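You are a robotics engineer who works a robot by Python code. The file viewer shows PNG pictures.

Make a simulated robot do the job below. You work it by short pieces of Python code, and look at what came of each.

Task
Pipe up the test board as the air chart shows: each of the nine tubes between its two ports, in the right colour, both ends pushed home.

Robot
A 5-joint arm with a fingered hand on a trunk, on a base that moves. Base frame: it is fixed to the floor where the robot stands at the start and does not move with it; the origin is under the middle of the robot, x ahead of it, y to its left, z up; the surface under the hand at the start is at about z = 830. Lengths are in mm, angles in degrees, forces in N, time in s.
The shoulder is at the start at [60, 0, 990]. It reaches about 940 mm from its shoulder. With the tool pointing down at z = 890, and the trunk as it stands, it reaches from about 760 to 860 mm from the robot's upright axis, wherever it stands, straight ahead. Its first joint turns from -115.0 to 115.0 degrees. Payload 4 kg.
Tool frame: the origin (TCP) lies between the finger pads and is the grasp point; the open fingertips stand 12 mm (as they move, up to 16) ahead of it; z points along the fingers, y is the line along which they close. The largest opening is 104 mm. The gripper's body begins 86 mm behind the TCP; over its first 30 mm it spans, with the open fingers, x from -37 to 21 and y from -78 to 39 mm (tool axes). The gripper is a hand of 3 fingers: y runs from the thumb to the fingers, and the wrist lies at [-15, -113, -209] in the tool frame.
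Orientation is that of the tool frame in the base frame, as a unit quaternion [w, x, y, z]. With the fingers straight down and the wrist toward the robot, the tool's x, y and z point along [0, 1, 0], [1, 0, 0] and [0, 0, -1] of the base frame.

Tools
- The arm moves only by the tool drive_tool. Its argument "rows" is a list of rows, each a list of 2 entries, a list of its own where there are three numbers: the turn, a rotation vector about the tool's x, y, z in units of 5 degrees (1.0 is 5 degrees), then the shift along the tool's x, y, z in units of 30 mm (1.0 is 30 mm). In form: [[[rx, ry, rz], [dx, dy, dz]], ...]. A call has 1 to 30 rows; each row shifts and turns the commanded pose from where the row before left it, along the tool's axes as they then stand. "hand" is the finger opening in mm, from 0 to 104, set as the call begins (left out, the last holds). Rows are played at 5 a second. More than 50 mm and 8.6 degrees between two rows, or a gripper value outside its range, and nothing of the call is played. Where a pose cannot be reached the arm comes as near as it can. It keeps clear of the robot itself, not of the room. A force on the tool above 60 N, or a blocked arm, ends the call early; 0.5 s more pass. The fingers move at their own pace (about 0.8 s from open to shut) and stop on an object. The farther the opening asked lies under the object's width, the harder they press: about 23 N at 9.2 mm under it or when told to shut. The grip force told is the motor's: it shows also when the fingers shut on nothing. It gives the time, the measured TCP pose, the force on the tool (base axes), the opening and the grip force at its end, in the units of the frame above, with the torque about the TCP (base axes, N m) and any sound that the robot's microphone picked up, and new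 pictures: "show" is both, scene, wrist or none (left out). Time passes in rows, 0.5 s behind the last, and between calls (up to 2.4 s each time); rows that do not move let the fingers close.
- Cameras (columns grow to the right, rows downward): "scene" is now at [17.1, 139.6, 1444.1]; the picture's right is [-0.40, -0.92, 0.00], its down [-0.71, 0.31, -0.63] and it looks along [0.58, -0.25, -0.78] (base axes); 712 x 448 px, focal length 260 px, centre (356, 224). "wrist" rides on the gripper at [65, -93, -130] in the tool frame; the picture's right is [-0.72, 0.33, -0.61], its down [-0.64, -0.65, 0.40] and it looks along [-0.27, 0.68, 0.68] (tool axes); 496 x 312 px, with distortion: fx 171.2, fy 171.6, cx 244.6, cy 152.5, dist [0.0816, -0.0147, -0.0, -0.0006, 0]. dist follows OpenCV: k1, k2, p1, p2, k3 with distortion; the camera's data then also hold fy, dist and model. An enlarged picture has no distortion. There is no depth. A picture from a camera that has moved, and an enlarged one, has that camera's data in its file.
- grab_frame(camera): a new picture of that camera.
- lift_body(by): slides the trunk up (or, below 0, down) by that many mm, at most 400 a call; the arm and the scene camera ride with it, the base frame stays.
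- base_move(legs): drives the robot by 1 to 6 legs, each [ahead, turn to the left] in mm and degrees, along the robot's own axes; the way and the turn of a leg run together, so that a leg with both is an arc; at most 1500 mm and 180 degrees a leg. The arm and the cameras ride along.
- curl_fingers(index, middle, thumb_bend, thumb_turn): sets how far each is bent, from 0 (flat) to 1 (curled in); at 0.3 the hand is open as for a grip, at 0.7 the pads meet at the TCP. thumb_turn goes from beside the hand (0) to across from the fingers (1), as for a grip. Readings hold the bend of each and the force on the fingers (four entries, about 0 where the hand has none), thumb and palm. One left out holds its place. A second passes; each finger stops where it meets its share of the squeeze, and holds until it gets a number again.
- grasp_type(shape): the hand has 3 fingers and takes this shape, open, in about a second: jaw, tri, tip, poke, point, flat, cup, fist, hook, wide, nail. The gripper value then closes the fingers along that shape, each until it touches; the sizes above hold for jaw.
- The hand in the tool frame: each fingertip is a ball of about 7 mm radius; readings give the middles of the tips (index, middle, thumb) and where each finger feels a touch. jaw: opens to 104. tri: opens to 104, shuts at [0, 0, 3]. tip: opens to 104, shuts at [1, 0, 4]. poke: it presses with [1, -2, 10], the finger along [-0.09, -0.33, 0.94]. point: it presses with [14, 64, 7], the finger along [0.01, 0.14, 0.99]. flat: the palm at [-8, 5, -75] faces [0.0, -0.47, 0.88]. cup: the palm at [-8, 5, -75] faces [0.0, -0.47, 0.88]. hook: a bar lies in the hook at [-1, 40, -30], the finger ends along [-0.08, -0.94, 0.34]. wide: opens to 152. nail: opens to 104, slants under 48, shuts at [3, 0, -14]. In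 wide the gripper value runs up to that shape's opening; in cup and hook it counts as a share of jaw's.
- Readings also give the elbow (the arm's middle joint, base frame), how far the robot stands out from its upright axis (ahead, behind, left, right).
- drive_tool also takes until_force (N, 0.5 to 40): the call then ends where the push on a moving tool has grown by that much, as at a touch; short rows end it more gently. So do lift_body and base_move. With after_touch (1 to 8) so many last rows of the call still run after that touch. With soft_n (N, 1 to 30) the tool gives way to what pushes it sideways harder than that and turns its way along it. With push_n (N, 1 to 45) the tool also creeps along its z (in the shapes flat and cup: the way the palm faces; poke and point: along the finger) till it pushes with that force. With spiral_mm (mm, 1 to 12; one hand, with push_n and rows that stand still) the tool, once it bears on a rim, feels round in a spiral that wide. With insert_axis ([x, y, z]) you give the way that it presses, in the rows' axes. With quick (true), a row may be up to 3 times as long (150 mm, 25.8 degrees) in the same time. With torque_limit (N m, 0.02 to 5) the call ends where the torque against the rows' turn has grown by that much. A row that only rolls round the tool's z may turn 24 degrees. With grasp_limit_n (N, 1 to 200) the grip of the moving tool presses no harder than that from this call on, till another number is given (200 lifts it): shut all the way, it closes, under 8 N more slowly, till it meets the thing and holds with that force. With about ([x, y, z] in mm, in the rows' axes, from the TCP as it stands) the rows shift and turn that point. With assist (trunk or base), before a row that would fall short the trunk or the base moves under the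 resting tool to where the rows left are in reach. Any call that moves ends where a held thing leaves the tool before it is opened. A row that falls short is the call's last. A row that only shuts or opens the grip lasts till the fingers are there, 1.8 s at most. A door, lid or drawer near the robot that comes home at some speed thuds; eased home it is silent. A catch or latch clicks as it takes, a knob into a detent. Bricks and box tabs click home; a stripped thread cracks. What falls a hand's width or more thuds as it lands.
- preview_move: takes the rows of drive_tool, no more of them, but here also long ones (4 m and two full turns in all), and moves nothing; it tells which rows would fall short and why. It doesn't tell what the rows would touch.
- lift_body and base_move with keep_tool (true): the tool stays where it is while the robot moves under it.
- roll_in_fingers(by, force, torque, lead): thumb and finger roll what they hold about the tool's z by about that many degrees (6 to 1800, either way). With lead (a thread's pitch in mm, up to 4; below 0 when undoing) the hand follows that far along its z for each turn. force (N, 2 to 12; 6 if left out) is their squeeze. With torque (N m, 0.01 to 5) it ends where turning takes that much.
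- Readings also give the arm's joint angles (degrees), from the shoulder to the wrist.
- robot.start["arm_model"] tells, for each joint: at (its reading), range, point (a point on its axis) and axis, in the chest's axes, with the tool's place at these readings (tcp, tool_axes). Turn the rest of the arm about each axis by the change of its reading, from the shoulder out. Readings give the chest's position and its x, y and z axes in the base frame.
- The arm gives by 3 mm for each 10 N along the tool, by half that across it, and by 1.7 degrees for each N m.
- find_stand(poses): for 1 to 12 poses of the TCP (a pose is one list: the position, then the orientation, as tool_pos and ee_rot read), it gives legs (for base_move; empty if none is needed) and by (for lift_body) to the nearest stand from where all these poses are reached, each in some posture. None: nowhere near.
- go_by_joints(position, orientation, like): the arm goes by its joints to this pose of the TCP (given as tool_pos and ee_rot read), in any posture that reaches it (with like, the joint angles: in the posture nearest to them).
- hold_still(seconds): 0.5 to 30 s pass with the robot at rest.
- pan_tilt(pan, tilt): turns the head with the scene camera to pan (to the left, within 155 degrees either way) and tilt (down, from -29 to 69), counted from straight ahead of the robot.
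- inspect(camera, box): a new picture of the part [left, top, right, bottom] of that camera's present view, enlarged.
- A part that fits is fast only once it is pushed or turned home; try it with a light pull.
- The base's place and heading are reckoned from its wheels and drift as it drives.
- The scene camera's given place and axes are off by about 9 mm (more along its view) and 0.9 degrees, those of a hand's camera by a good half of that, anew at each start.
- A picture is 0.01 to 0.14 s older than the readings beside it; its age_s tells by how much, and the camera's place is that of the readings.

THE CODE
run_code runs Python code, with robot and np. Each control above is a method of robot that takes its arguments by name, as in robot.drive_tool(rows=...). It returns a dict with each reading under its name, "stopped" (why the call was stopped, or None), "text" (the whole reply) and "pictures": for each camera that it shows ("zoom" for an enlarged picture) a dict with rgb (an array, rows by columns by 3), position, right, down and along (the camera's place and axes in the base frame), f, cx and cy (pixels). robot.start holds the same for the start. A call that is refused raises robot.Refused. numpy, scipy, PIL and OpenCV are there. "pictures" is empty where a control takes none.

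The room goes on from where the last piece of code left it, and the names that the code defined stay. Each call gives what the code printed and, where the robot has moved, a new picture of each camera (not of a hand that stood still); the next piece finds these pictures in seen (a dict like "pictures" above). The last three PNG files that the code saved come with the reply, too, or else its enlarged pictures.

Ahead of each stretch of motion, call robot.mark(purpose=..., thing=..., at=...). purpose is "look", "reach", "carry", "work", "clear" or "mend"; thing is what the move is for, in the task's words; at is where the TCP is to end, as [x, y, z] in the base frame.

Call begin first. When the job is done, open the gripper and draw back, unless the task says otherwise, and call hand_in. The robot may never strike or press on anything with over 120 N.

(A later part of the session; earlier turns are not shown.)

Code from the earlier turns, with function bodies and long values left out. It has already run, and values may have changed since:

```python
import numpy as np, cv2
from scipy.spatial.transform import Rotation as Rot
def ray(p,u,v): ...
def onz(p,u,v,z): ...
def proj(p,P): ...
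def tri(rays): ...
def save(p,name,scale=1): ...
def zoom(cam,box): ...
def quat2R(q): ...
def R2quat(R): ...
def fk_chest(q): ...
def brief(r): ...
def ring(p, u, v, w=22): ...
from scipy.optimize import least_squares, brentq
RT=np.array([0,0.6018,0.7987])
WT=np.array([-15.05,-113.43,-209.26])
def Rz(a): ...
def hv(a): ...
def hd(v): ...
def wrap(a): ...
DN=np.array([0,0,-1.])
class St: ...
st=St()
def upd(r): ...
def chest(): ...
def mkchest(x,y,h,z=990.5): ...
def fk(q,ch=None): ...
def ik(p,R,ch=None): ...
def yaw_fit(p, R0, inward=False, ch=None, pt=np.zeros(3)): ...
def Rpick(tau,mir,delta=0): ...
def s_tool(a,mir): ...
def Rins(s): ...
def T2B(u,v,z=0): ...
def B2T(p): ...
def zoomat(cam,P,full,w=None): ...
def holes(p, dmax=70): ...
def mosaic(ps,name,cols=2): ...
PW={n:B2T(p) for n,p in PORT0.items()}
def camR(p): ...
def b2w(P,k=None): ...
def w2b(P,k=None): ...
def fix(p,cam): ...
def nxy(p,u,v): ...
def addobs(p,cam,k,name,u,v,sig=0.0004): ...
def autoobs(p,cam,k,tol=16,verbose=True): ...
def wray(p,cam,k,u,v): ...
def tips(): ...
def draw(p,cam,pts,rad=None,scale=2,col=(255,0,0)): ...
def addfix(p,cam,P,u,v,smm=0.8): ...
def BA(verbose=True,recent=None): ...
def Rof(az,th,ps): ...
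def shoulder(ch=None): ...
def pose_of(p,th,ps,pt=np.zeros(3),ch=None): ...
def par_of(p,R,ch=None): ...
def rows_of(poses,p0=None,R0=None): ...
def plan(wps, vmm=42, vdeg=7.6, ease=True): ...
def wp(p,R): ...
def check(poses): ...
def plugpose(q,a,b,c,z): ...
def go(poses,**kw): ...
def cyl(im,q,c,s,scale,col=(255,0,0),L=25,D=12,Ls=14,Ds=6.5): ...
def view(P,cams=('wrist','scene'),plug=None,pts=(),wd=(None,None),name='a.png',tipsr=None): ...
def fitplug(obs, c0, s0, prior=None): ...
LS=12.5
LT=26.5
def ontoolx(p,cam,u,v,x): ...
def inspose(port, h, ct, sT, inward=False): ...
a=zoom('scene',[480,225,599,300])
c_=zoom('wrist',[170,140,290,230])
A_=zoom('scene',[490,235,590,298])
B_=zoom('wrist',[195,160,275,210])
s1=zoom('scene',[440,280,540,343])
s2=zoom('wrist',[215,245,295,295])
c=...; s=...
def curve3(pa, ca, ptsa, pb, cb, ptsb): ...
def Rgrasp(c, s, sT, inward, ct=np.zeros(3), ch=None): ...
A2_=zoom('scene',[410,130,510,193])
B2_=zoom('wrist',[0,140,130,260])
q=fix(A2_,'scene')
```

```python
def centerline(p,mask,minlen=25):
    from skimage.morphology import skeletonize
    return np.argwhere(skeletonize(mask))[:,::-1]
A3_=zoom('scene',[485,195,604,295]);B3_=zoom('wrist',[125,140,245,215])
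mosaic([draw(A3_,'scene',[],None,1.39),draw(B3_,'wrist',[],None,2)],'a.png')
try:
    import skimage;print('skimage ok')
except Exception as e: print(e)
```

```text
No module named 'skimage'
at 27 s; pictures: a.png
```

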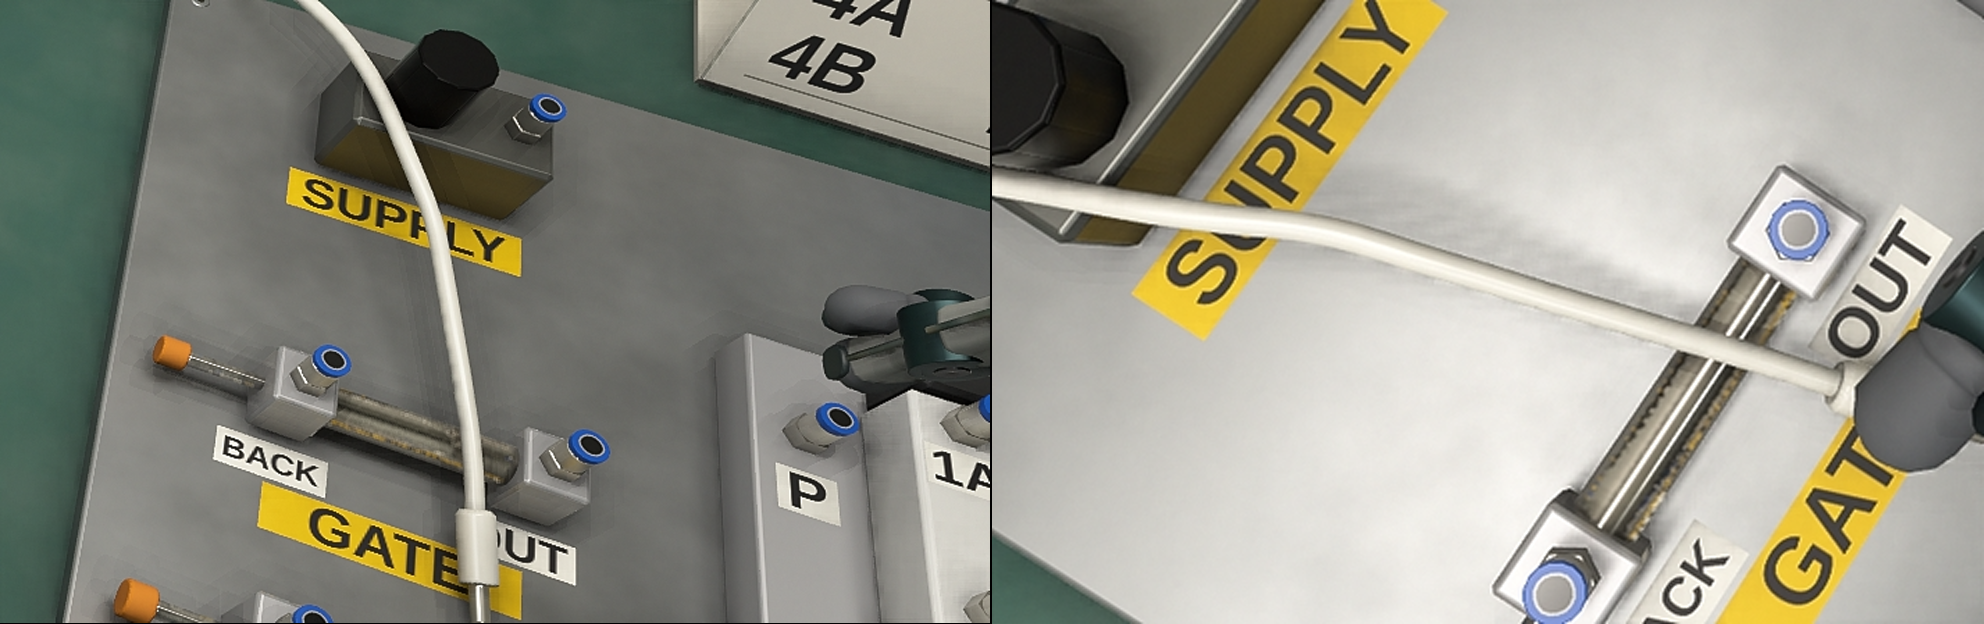

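```python
cv=curve3(A3_,'scene',np.array([(467,420),(458,365),(449,310),(440,255),(425,200),(400,140)])/1.39,B3_,'wrist',(np.array([(1830,383),(1700,341),(1600,311),(1500,285),(1400,254),(1350,238),(1290,225),(1200,214),(1100,201),(992,186)])-[992,0])/2)
print(cv)
cT=np.array([np.interp(480,cv[:,0],cv[:,i]) for i in range(3)]);c2=np.array([np.interp(465,cv[:,0],cv[:,i]) for i in range(3)]);c3=np.array([np.interp(495,cv[:,0],cv[:,i]) for i in range(3)])
sT_=(c2-c3)/np.linalg.norm(c2-c3);print(cT,sT_)
gt=np.array([-1.5,0,0.5])
Rt=Rgrasp(cT,sT_,np.array([1.,0,0]),True,gt)[0];pt_=cT-Rt@gt
print(Rt,ik(pt_,Rt),par_of(pt_,Rt))
robot.mark(purpose='mend',thing='white tube',at=pt_.tolist())
r=upd(robot.grasp_type(shape='jaw'))
P=plan([wp(pt_-Rt[:,2]*55+[0,0,15],Rt),wp(pt_-Rt[:,2]*22,Rt)]);check(P)
r=go(P,hand=26);print(r['fingertips'])
Z=view(cT,pts=list(cv[:,:3]),wd=(130,None),tipsr=7)
```

```text
[[ 438.74 -303.17  865.19    0.1 ]
 [ 459.24 -299.68  868.36    0.12]
 [ 479.5  -295.48  872.68    0.09]
 [ 501.29 -291.96  875.79    0.07]
 [ 523.99 -286.77  877.88    0.07]
 [ 548.77 -277.8   879.99    0.04]]
[ 480.   -295.4   872.75] [-0.97 -0.18 -0.17]
[[-0.97 -0.03  0.25]
 [-0.18  0.77 -0.61]
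 [-0.17 -0.63 -0.75]] (array([ -26.2 ,   16.76,    0.  ,  113.19,    0.  ,   39.78, -107.02]), np.float64(-0.01611213259275968), True) (np.float64(79.67644834230751), np.float64(-107.01803243702358))
n 29 all ok True qmin [ -30.   -8.    0.  109.    0.   42. -105.] qmax [-10.  14.   0. 119.   0.  57.  75.]
t 34 stop None pos [ 471.5 -282.8  890.7] err [-1.53 -0.84  1.24] rot err 0.3 F [0.0, 0.1, 0.5] gap 23.6 grip 0.0
[[5.4, 19.6, 4.3], [-10.9, 20.4, 3.3], [-0.2, -21.4, 2.7]]
at 34 s; pictures: scene, wrist, a.png
```

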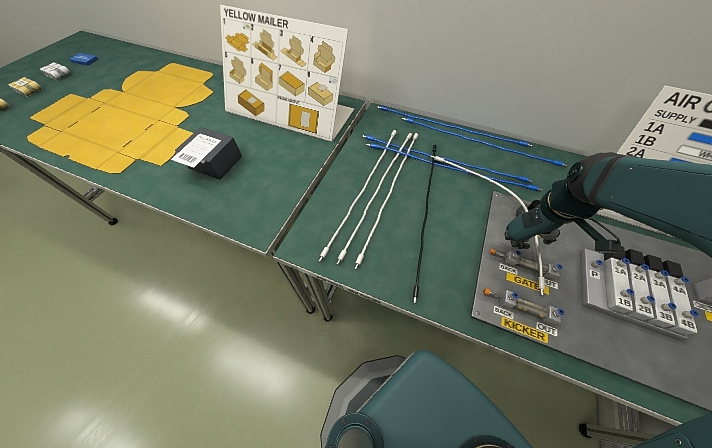

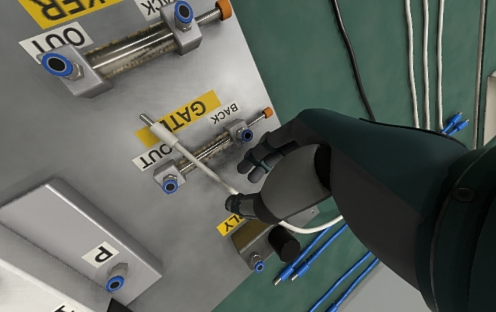

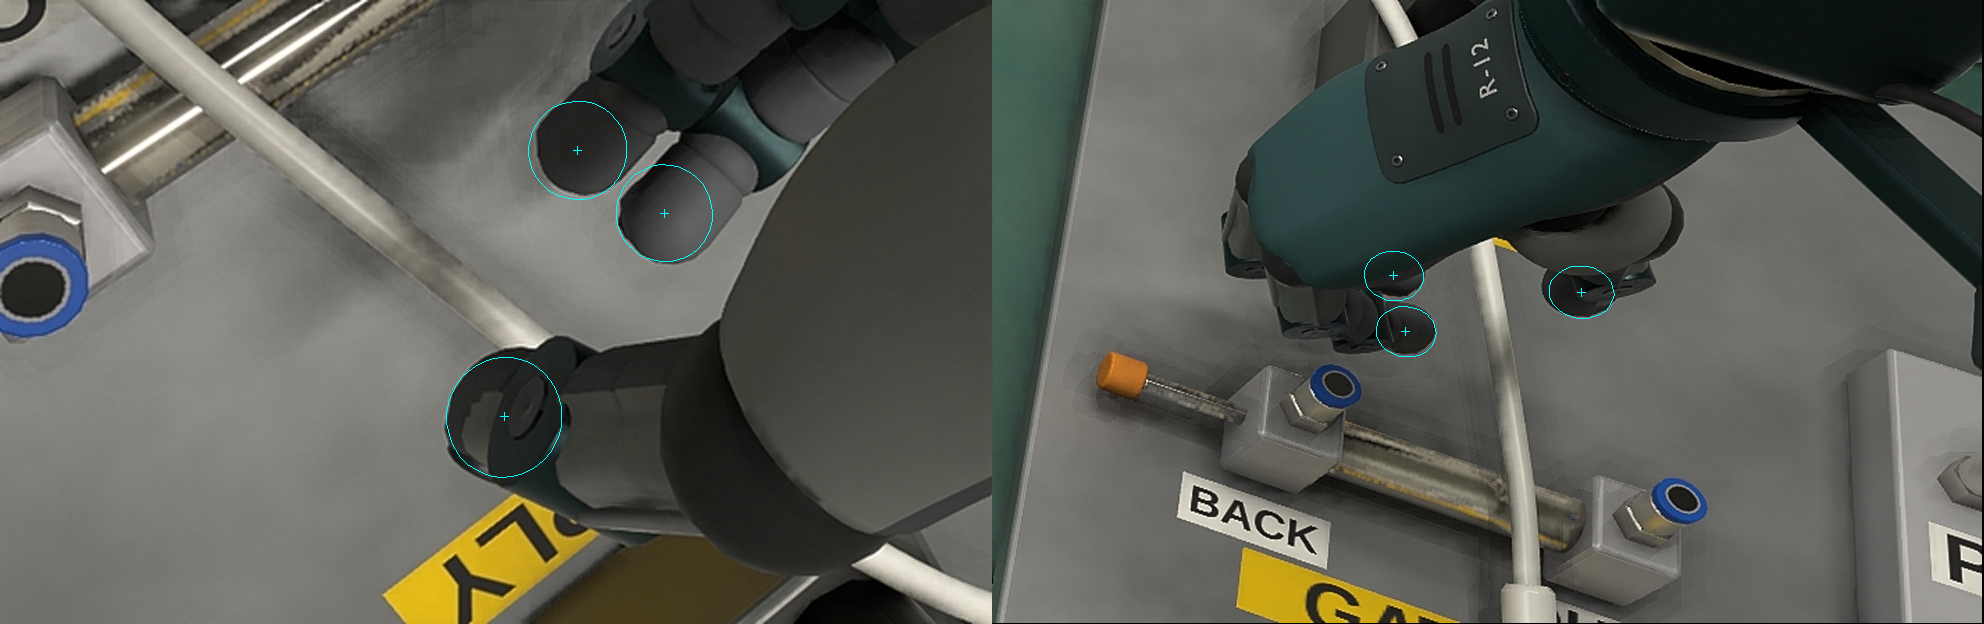

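```python
for b in ([30,0,220,110],[140,110,275,210],[80,230,280,312]):
    autoobs(zoom('wrist',b),'wrist',2,5)
BA()
cN,sN=fitplug([(B_,'wrist',-LS,(1412-992)/2,328/2,.5),(A_,'scene',-LS,509/1.39,420/1.39,.5),(A_,'scene',LS,513/1.39,526/1.39,.5),(A_,'scene',LT,515/1.39,594/1.39,.5)],np.array([393,-311,855.]),np.array([-.95,-.2,-.2]))
r=go(plan([wp(pt_,Rt)],vmm=12))
def hold(n=3,**kw):
    r=upd(robot.drive_tool(rows=[[[0,0,0],[0,0,0]]]*n,**kw));print('t %.0f'%r['clock'],r['stopped'],'gap',r['finger_gap'],'grip',r['grip_force'],r['finger forces'],r['fingertips'],r.get('touch'),r.get('mean force'));return r
r=hold(1,hand=0,grasp_limit_n=12)
ctl=st.R.T@(cN-st.p);stl=st.R.T@sN;print(ctl,stl)
cD=np.array([293,-306,871.]);sD=hv(-145)
Rd=Rgrasp(cD,sD,stl,True,ctl)[0];pd=cD-Rd@ctl
print(pd,ik(pd,Rd),Rd)
print('tips',[pd+Rd@np.array(t) for t in ([6,22,4],[-11,22,4],[0,-22,3])],'knuckle',pd+Rd@np.array([6,40,-32]))
```

```text
wrist [('KO', np.float64(1.6)), ('KB', np.float64(1.7))]
wrist [('GO', np.float64(1.4)), ('GB', np.float64(1.7))]
wrist [('P', np.float64(1.1)), ('SUP', np.float64(1.1))]
res mm rms 0.07 max 0.24 n 92 cal {'scene': array([ 0.66, 10.21, 21.61, -0.05,  0.23,  0.05]), 'wrist': array([-1.5 , -0.24, -3.46, -0.37,  0.09, -0.42])} sd [0.82 1.12 1.07 0.07 0.09 0.1  0.3  0.23 0.64 0.05 0.05 0.1 ] stand [  9.93 -21.61   5.8 ]
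fit cost 1.3
t 36 stop None pos [ 480.9 -294.2  871.1] err [ 2.48  1.16 -1.77] rot err 0.5 F [-0.2, -0.3, 0.2] gap 23.6 grip 0.1
t 37 None gap 0.0 grip 6.5 [0.1, 0.0, 0.0, 0.0, 0.0, 0.1] [[6.4, 4.9, 4.0], [-10.7, 5.4, 5.1], [0.9, -12.4, 4.6]] None [-0.15, 0.07, -0.11]
[90.26  0.95 -0.89] [ 0.99  0.08 -0.1 ]
[ 360.7  -246.33  873.1 ] (array([ -31.59,    0.81,    0.  ,  133.62,    0.  ,   43.63, -133.68]), np.float64(0.004934552877300176), True) [[-0.74 -0.52  0.43]
 [-0.67  0.59 -0.45]
 [-0.02 -0.62 -0.78]]
tips [array([ 346.64, -239.14,  856.18]), array([ 359.22, -227.72,  856.59]), array([ 373.34, -260.67,  884.39])] knuckle [ 321.83 -212.43  873.24]
at 37 s; pictures: scene, wrist, 095_zoom.png, 096_zoom.png, 097_zoom.png
```

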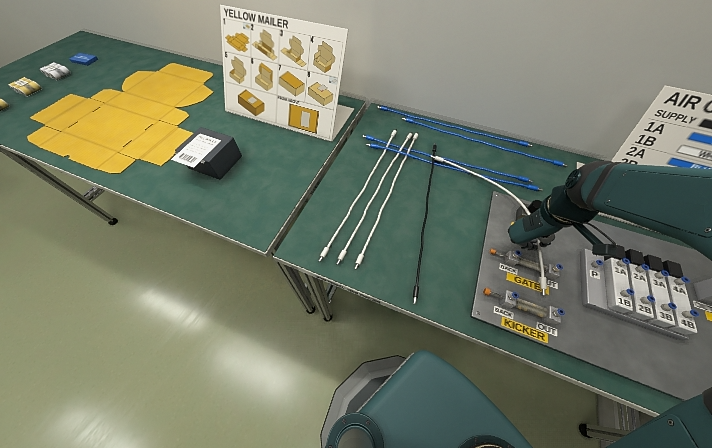

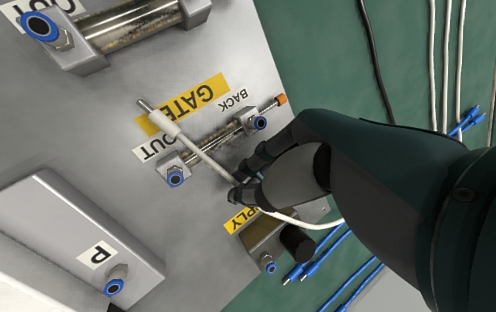

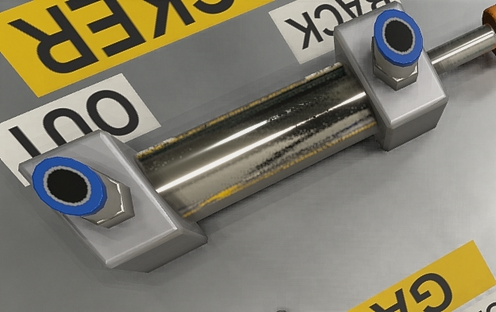

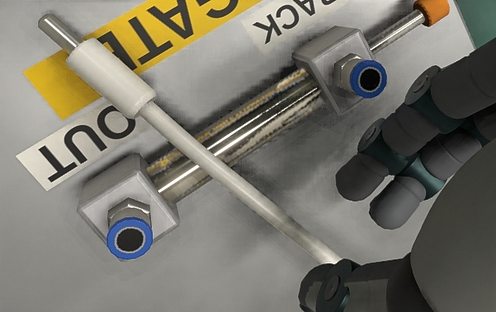

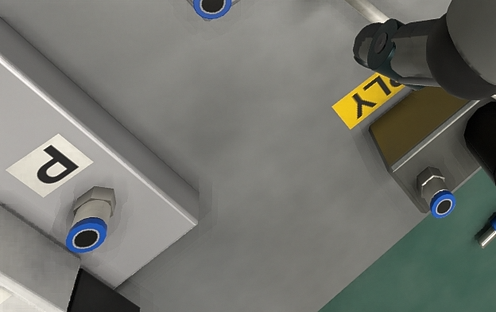

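```python
print(st.p,pt_)
r=robot.grab_frame(camera='wrist');print({k:r.get(k) for k in ('tool_pos','finger forces','fingertips','touch','finger_gap','grip_force')})
cD=np.array([215,-335,873.]);sD=hv(-155)
Rd=Rgrasp(cD,sD,stl,True,ctl)[0];pd=cD-Rd@ctl
print(pd,ik(pd,Rd),Rd)
print('tips',[pd+Rd@np.array(t) for t in ([6,22,4],[-11,22,4],[0,-22,3])],'knuckle',pd+Rd@np.array([-11,40,-32]))
w0=wp(st.p,st.R);w1=wp(pd,Rd)
P=plan([w0+[-8,0,35,0,0],np.r_[400,-292,930,(w0[3:]+w1[3:])/2],w1+[12,0,48,0,0],w1],vmm=30);check(P)
print(robot.preview_move(rows=rows_of(P))['text'])
```

```text
[ 480.8 -294.   871.2] [ 478.42 -295.36  872.87]
{'tool_pos': None, 'finger forces': None, 'fingertips': None, 'touch': None, 'finger_gap': None, 'grip_force': None}
[ 292.04 -287.99  875.11] (array([ -22.78,   -8.88,    0.  ,  143.36,    0.  ,   43.62, -132.49]), np.float64(0.005356501071989196), True) [[-0.85 -0.41  0.35]
 [-0.53  0.67 -0.51]
 [-0.02 -0.62 -0.78]]
tips [array([ 279.43, -278.46,  858.2 ]), array([ 293.8 , -269.39,  858.62]), array([ 302.  , -304.32,  886.39])] knuckle [ 274.02 -238.79  875.71]
n 11 all ok True qmin [ -26.  -12.    0.  113.    0.   41. -132.] qmax [ -23.   16.    0.  143.    0.   53. -107.]
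every row is in reach
fingertips at the last pose, as now bent (base frame): [[287.0, -291.0, 870.0], [300.0, -281.0, 869.0], [297.0, -298.0, 880.0]]
at 38 s; pictures: scene, wrist
```

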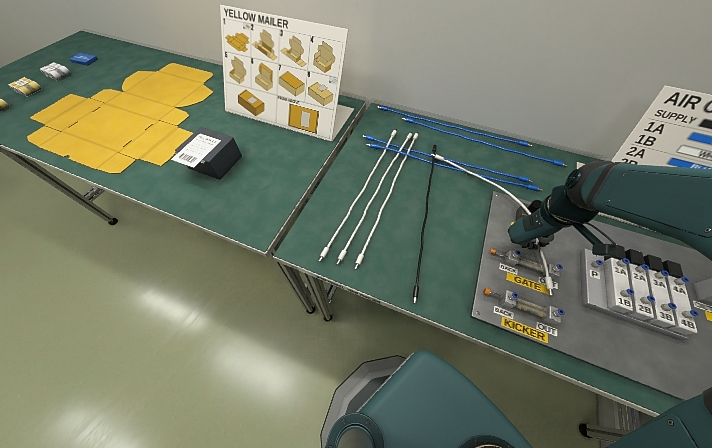

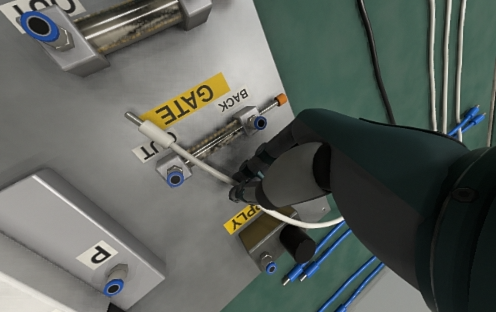

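```python
robot.mark(purpose='mend',thing='white tube',at=pd.tolist())
r=go(P);print(r['finger forces'],r['fingertips'],r.get('touch'))
Z=view(st.p,wd=(260,180))
```

```text
t 41 stop None pos [ 290.4 -288.7  875.1] err [-1.64 -0.71 -0.01] rot err 0.3 F [0.7, -0.7, -0.4] gap 0.0 grip 11.9
[0.1, 0.1, 0.0, 0.0, 0.1, 0.0] [[5.1, 5.1, 4.6], [-10.7, 5.4, 5.1], [0.2, -10.0, 3.5]] None
at 41 s; pictures: scene, wrist, a.png
```

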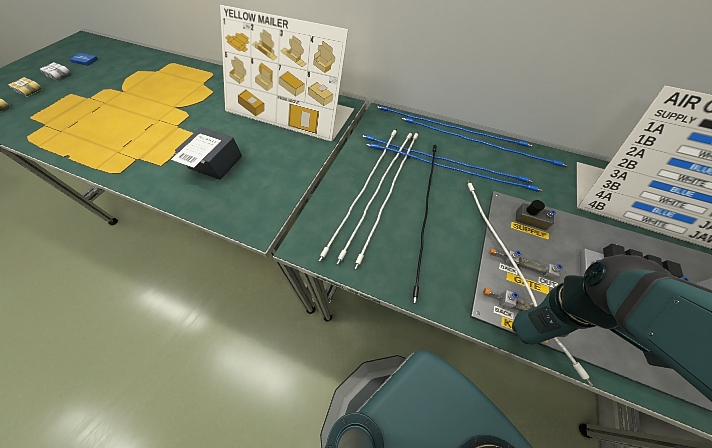

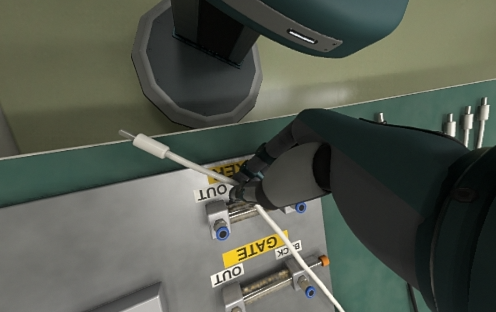

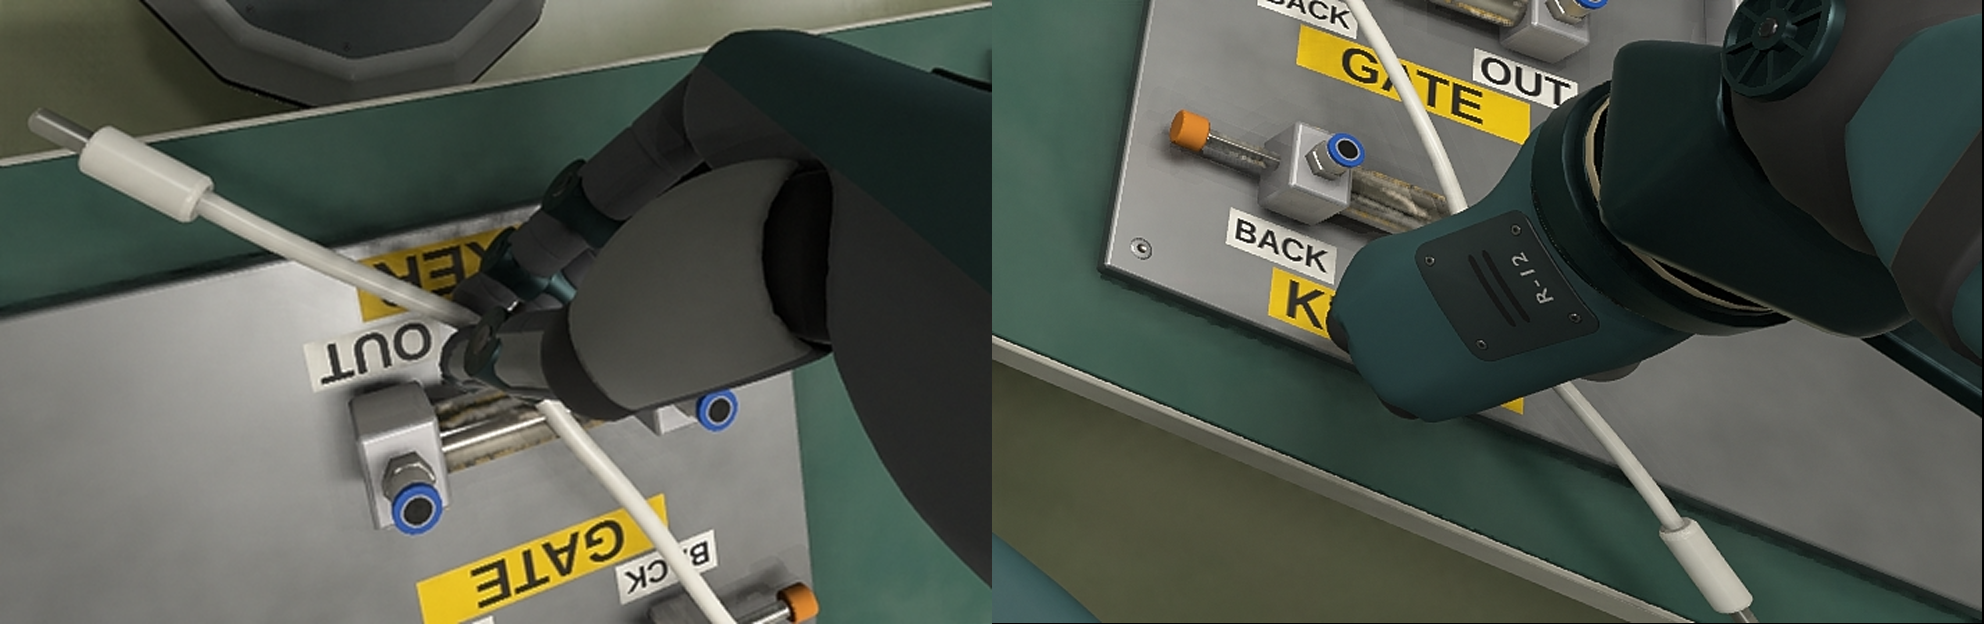

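```python
st.cmd=(pd,Rd)
cE=np.array([217,-342,872.]);sE=hv(-148)
AG=55;CT=np.array([0,0,-2.3])
Rg=Rgrasp(cE,sE,s_tool(AG,True),True,CT)[0];pg=cE-Rg@CT;print(Rg,ik(pg,Rg))
robot.mark(purpose='mend',thing='white tube',at=pg.tolist())
r=hold(1,hand=26,grasp_limit_n=200)
P=plan([wp(st.p-st.R[:,2]*28+[0,0,8],st.R),wp(pg-Rg[:,2]*50,Rg)],vmm=30);check(P)
r=go(P)
Z=view(cE,wd=(150,None))
```

```text
[[-0.6  -0.5  -0.63]
 [-0.59  0.8  -0.08]
 [ 0.54  0.32 -0.77]] (array([  -5.44,   32.2 ,    0.  ,  113.17,    0.  ,   99.58, -143.21]), np.float64(0.0002457858190722129), True)
t 42 None gap 26.5 grip 0.1 [0.0, 0.0, 0.1, 0.1, 0.0, 0.0] [[6.7, 20.7, 4.5], [-10.2, 20.3, 3.4], [-0.1, -21.7, 3.0]] None [-0.17, 0.13, 0.01]
n 12 all ok True qmin [ -25.  -15.    0.  108.    0.   47. -142.] qmax [  -9.   30.    0.  143.    0.  107. -130.]
t 45 stop None pos [ 245.8 -338.1  911.3] err [-1.12  0.15  2.34] rot err 0.2 F [-0.5, 1.0, 0.2] gap 26.7 grip 0.1
at 45 s; pictures: scene, wrist, a.png
```

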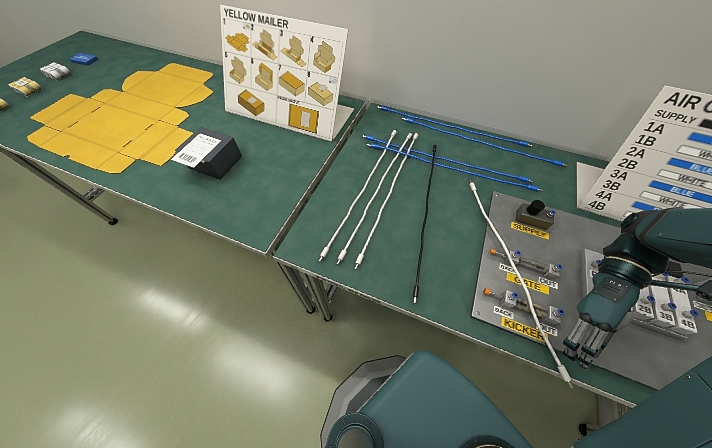

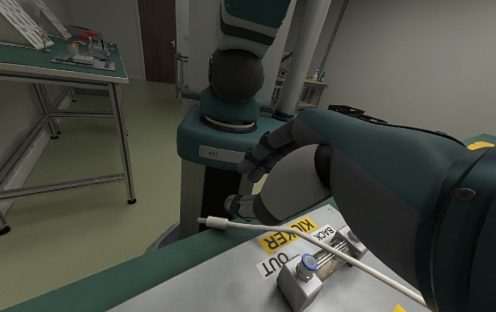

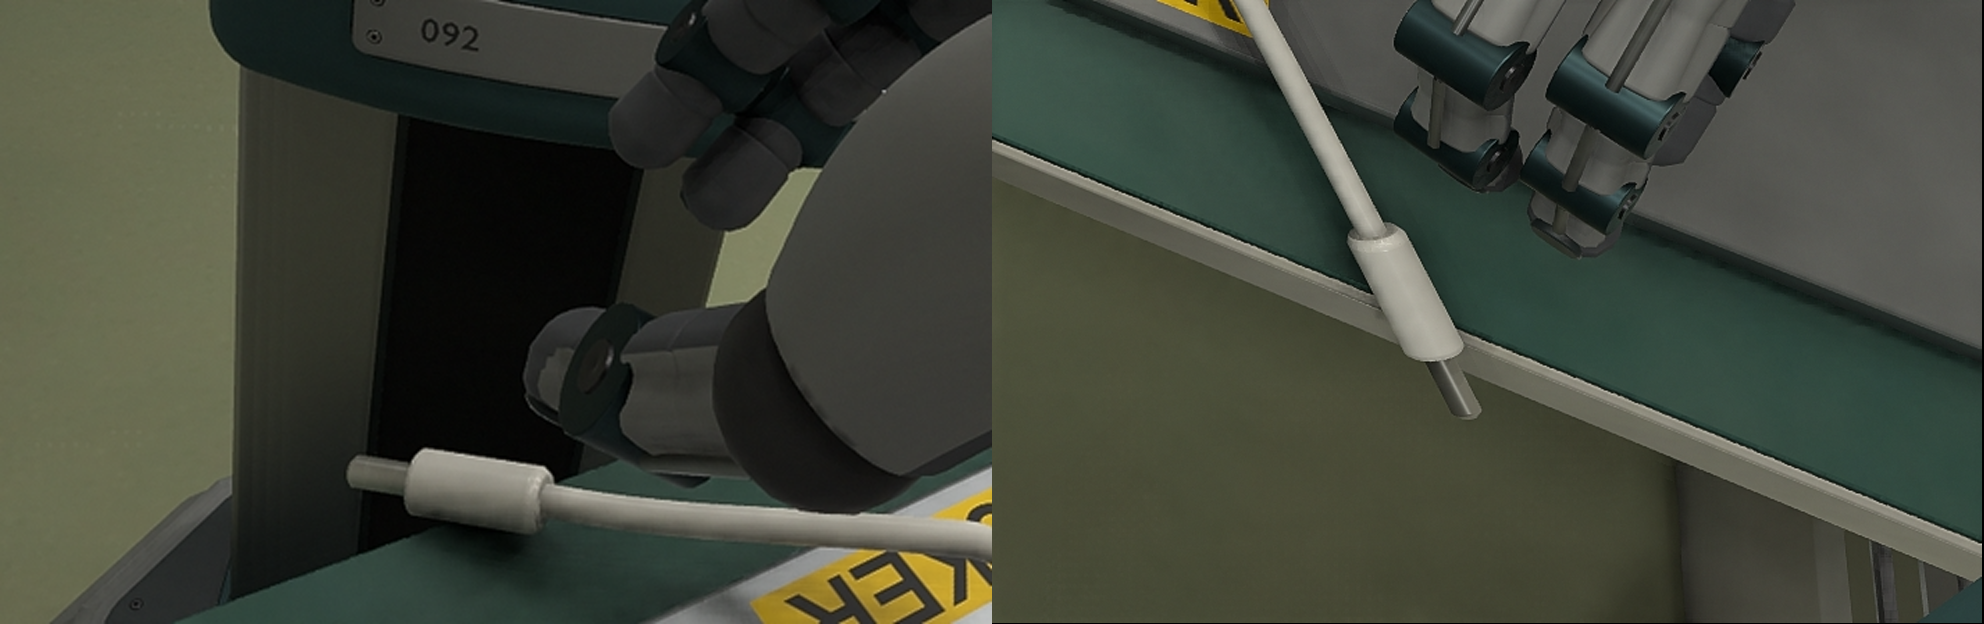

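```python
def mp(Z,w=(),s=(),c0=None,s0=None,prior=None):
    # points picked in the side-by-side picture: (t,u,v)
    obs=[(Z['wrist'],'wrist',t,u/2,v/2,.5) for t,u,v in w]+[(Z['scene'],'scene',t,(u-992)/1.39,v/1.39,.5) for t,u,v in s]
    c,s_=fitplug(obs,c0,s0,prior);print('c',c,'s',s_,'hd %.0f pitch %.0f'%(hd(s_),np.degrees(np.arcsin(s_[2]))));return c,s_
c,s=mp(Z,w=[(-LS,541,499),(LT,352,472)],s=[(-LS,1377,237),(LT,1468,411)],c0=cE,s0=sE)
print([tri([ray(fix(Z['wrist'],'wrist'),a/2,b/2),ray(fix(Z['scene'],'scene'),(u-992)/1.39,v/1.39)]) for a,b,u,v in [(541,499,1377,237),(412,481,1440,348),(352,472,1468,411)]])
q=fix(Z['scene'],'scene');E=[onz(q,(u-992)/1.39,v/1.39,832) for u,v in [(992,139),(1980,545)]];print(E,[b2w(e) for e in E],b2w(c))
for a_ in (50,55,60):
    R=Rgrasp(c,s,s_tool(a_,True),True,CT)[0];p=c-R@CT
    print(a_,R[:,1],ik(p,R)[::2],[b2w(p+R@np.array(t)).round() for t in ([6,18,4],[-11,18,4],[-11,22,-13],[0,-19,3])])
```

```text
fit cost 5.5
c [ 224.88 -346.13  838.56] s [-0.75 -0.59 -0.28] hd -142 pitch -16
[(array([ 234.2 , -338.8 ,  841.88]), [0.9216264951842656, 0.9216264951842473]), (array([ 215.46, -354.52,  835.61]), [0.3904673708524395, 0.39046737085238814]), (array([ 205.01, -361.77,  831.36]), [0.5403681017035273, 0.5403681017035362])]
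[array([ 231.63, -259.18,  832.  ]), array([ 209.96, -467.19,  832.  ])] [array([ 266.56, -256.07,  832.  ]), array([ 266.  , -465.21,  832.  ])] [ 268.62 -343.27  838.56]
Traceback (most recent call last):
  File "code32", line 9, in <module>
    R=Rgrasp(c,s,s_tool(a_,True),True,CT)[0];p=c-R@CT
      ~~~~~~~~~~~~~~~~~~~~~~~~~~~~~~~~~~~^^^
IndexError: list index out of range
at 45 s; pictures: none, as the robot has not moved
```

```python
def gocmd(wps,vmm=42,vdeg=7.6,ease=True,**kw):
    # like go(plan()), but from the commanded pose, which is tracked
    pm,Rm=st.p,st.R
    if getattr(st,'cmd',None) is not None: st.p,st.R=st.cmd
    P=plan(wps,vmm,vdeg,ease);ok=all(ik(*x)[2] for x in P)
    if not ok: 
        check(P);st.p,st.R=pm,Rm;raise RuntimeError('path out of reach')
    r=go(P,**kw);st.cmd=P[-1] if not r['stopped'] and 'push_n' not in kw else None
    return r
st.cmd=P[-1]
gp=np.array([0,-0.5,3.0])
Rg=yaw_fit(c,Rpick(5,True,0),True,pt=gp)
print('plug in tool',Rg.T@s,ik(c-Rg@gp,Rg),'y',Rg[:,1])
tg=c-1.0*s;tg[2]=837.0;pg=tg-Rg@gp
robot.mark(purpose='reach',thing='white tube',at=pg.tolist())
r=gocmd([wp(pg+[0,0,40],Rg),wp(pg+[0,0,16],Rg)],vmm=30)
Z=view(c,plug=(c,s),wd=(120,None),tipsr=7);print(tips())
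```

```text
plug in tool [0.9  0.25 0.36] (array([  -2.65,   14.92,    0.  ,  127.99,    0.  ,   74.39, -171.74]), np.float64(0.0041963718498336565), True) y [-0.8  0.6  0. ]
t 47 stop None pos [ 225.4 -345.2  855.7] err [ 0.01 -0.17 -0.29] rot err 0.1 F [-0.5, -0.2, 0.2] gap 26.7 grip 0.2
[array([ 204.61, -338.4 ,  851.78]), array([ 215.12, -325.11,  851.4 ]), array([ 242.64, -358.38,  852.72])]
at 47 s; pictures: scene, wrist, a.png
```

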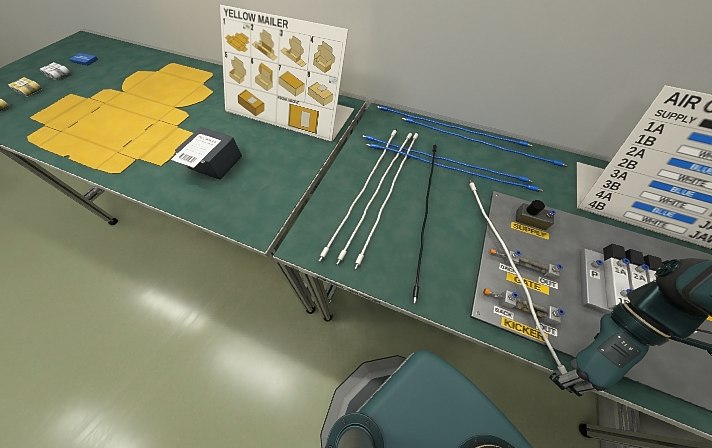

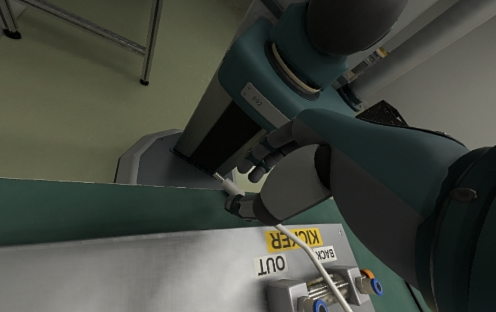

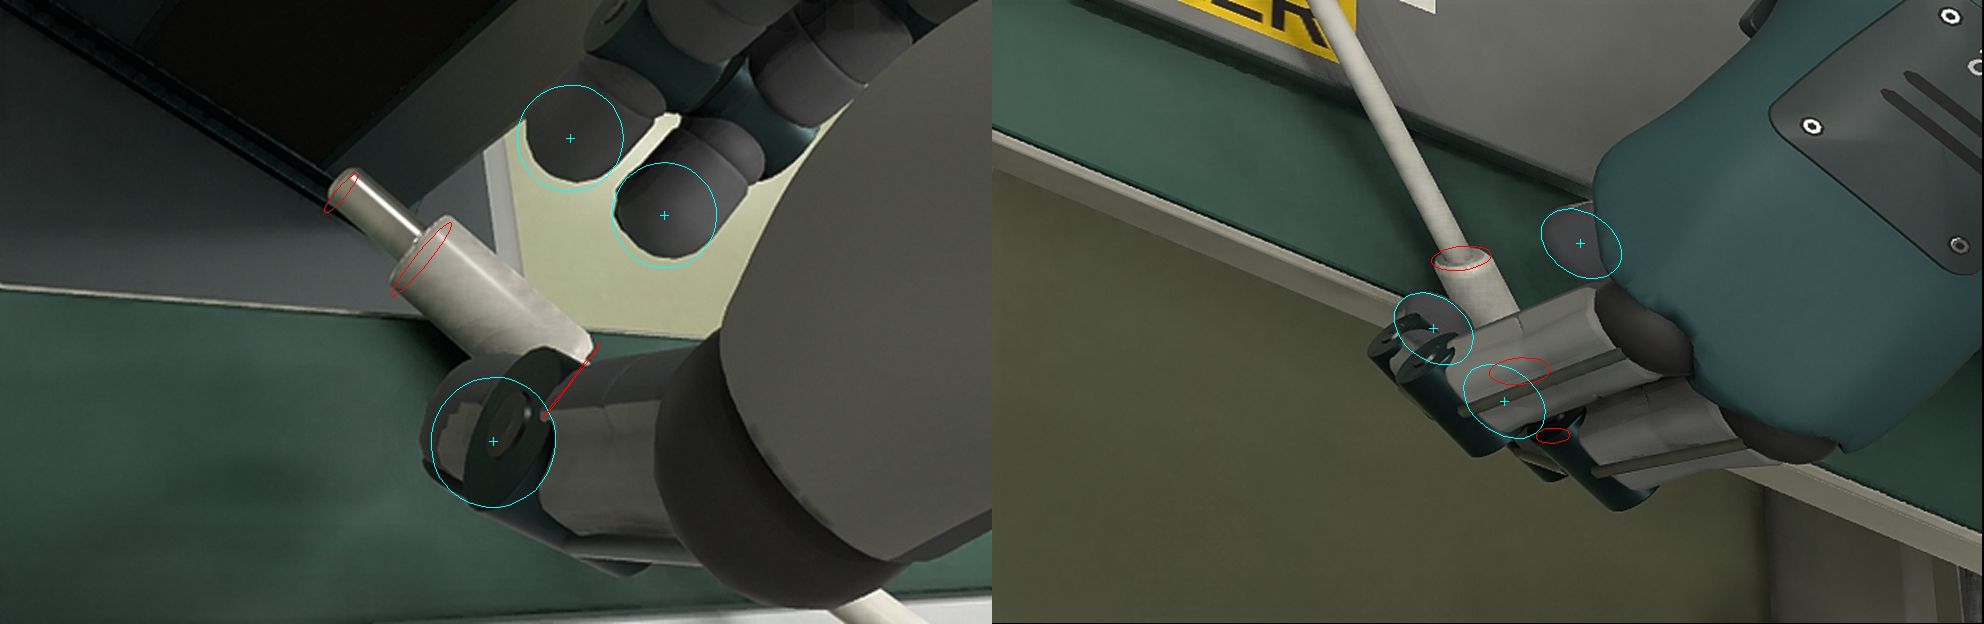

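```python
tg=c-2.0*s;tg[2]=835.5;pg=tg-Rg@gp
r=gocmd([wp(pg,Rg)],vmm=5,ease=False,until_force=3);print(tips(),r['finger forces'])
r=hold(6,hand=0);print(tips())
Z=view(c,plug=(c,s),wd=(120,None),tipsr=7)
```

```text
t 48 stop stopped in row 4: the force on the tool changed by as much as was asked; the commanded pose now lies on the row's line, as far along as the tool got pos [ 226.6 -344.9  841.6] err [ 0.46 -0.47  3.11] rot err 0.3 F [-0.4, 0.4, 0.9] gap 26.7 grip 0.1
[array([ 205.8 , -338.11,  837.72]), array([ 216.3 , -324.83,  837.26]), array([ 243.83, -358.09,  838.62])] [0.1, 0.0, 0.0, 0.0, 1.0, 0.1]
t 50 None gap 5.1 grip 23.1 [18.7, 8.8, 0.0, 0.1, 21.7, 0.1] [[8.2, 9.4, 3.7], [-12.1, 12.4, 5.3], [-4.7, -6.3, 0.4]] [[5.5, 4.9, 5.3], [-11.4, 11.1, 7.6], [-2.8, -2.4, 1.9]] [-1.43, -0.25, 1.45]
[array([ 212.47, -345.25,  839.38]), array([ 222.14, -327.42,  835.89]), array([ 232.92, -344.18,  841.46])]
at 51 s; pictures: scene, wrist, a.png
```

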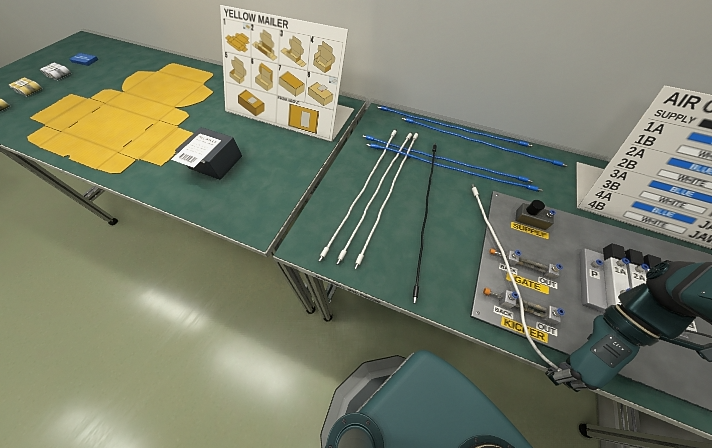

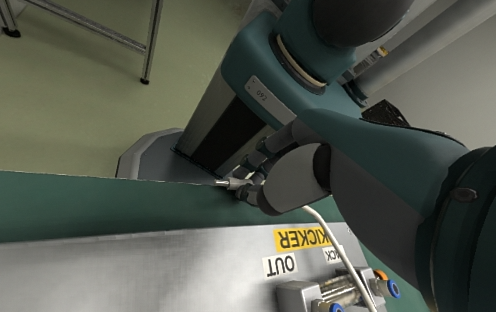

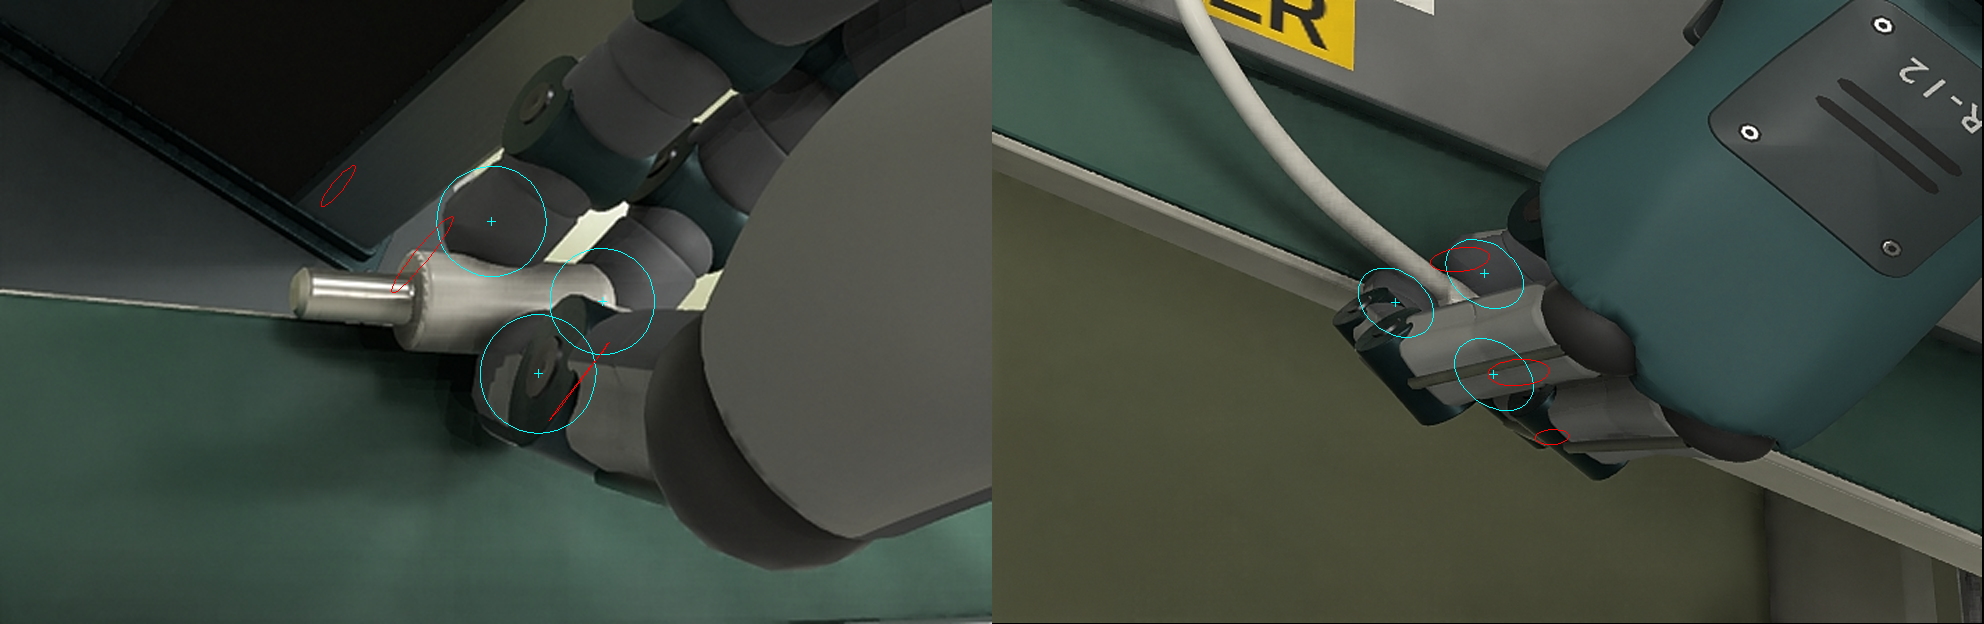

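```python
st.cmd=None
w0=wp(st.p,st.R)
r=gocmd([w0+[-2,0,12,0,1],w0+[2,-5,60,-6,8]],vmm=14);print(r['finger forces'],r['fingertips'],r.get('touch'))
Z=view(st.p,wd=(120,None),tipsr=6.3)
```

```text
t 55 stop None pos [ 227.4 -351.6  903. ] err [ 0.3 -2.5  0.7] rot err 0.2 F [1.5, 1.0, -1.0] gap 2.4 grip 6.5
[11.2, 5.5, 0.0, 0.1, 14.0, 0.0] [[5.3, 7.7, 3.5], [-10.3, 11.2, 4.8], [-4.8, -7.7, 2.5]] [[2.9, 3.2, 6.2], [-8.4, 9.0, 6.5], [-3.1, -4.5, 4.8]]
at 55 s; pictures: scene, wrist, a.png
```

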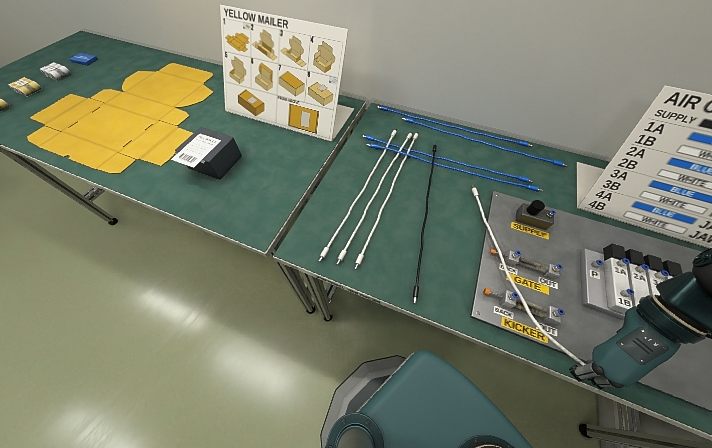

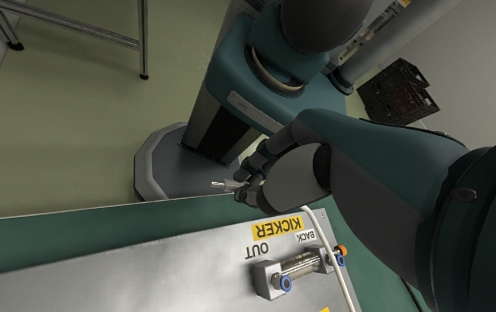

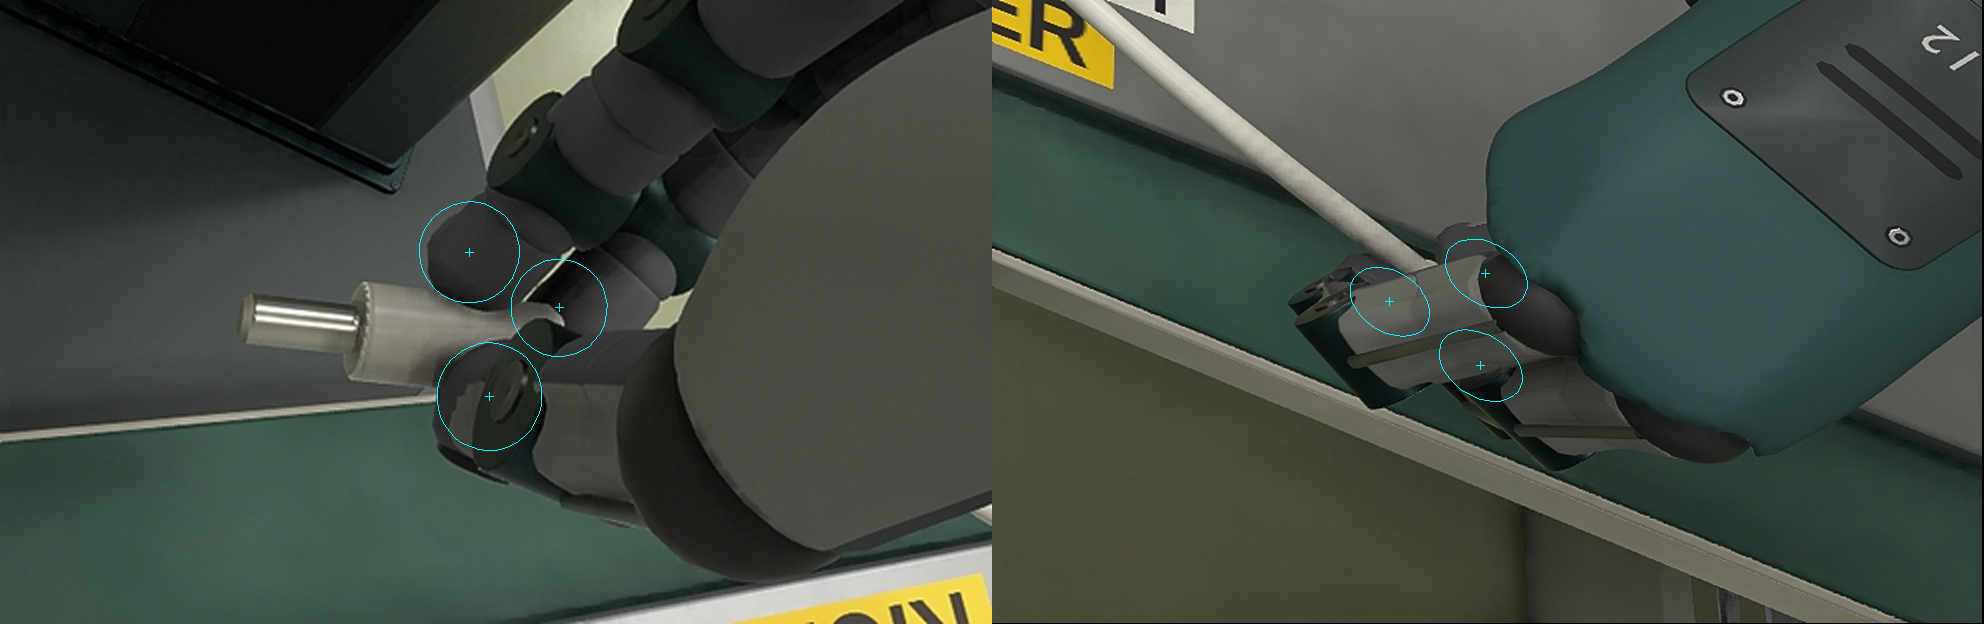

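```python
c,s=mp(Z,w=[(LT,246,319),(LS,358,331)],c0=st.p+st.R@np.array([4,-3,7]),s0=st.R@np.array([.83,-.5,.25]),prior=st.p+st.R@np.array([-1,-0.5,6.5]))
ctl=st.R.T@(c-st.p);stl=st.R.T@s;print(ctl,stl)
cD=np.array([187,-338,832.]);best=None
for th in range(60,150,3):
    for ps in range(-170,-80,3):
        p,R=pose_of(cD,th,ps,ctl);q,off,ok=ik(p,R)
        e=np.degrees(np.arccos((R@stl)@(hv(-152)*np.cos(.3)+DN*np.sin(.3))))
        low=min((R@(np.array(t)-ctl))[2] for t in ([6,20,4],[-11,20,4],[0,-21,3],[-11,30,-30],[0,-45,-50]))
        sc=e+0.25*(abs(th-115)+abs(ps+140))-0.5*low
        if ok and (best is None or sc<best[0]): best=(sc,th,ps,e,low,p,R)
print(best)
pd,Rd=best[5:];print([b2w(pd+Rd@np.array(t)).round() for t in ([6,20,4],[-11,20,4],[0,-21,3],[0,-30,-20],[0,-45,-50])])
```

```text
fit cost 0.1
c [ 227.93 -354.77  896.54] s [-0.24 -0.97  0.03] hd -104 pitch 2
[ 0.92 -1.79  6.93] [ 0.86 -0.49  0.16]
(np.float64(44.31295026288698), 114, -140, np.float64(40.57042188392179), np.float64(-6.985056757930382), array([ 187.7 , -333.47,  837.58]), array([[-0.88, -0.46, -0.1 ],
       [-0.39,  0.84, -0.39],
       [ 0.26, -0.3 , -0.92]]))
[array([ 214., -323.,  829.]), array([ 229., -315.,  825.]), array([ 241., -352.,  841.]), array([ 248., -350.,  865.]), array([ 258., -350.,  897.])]
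at 55 s; pictures: none, as the robot has not moved
```

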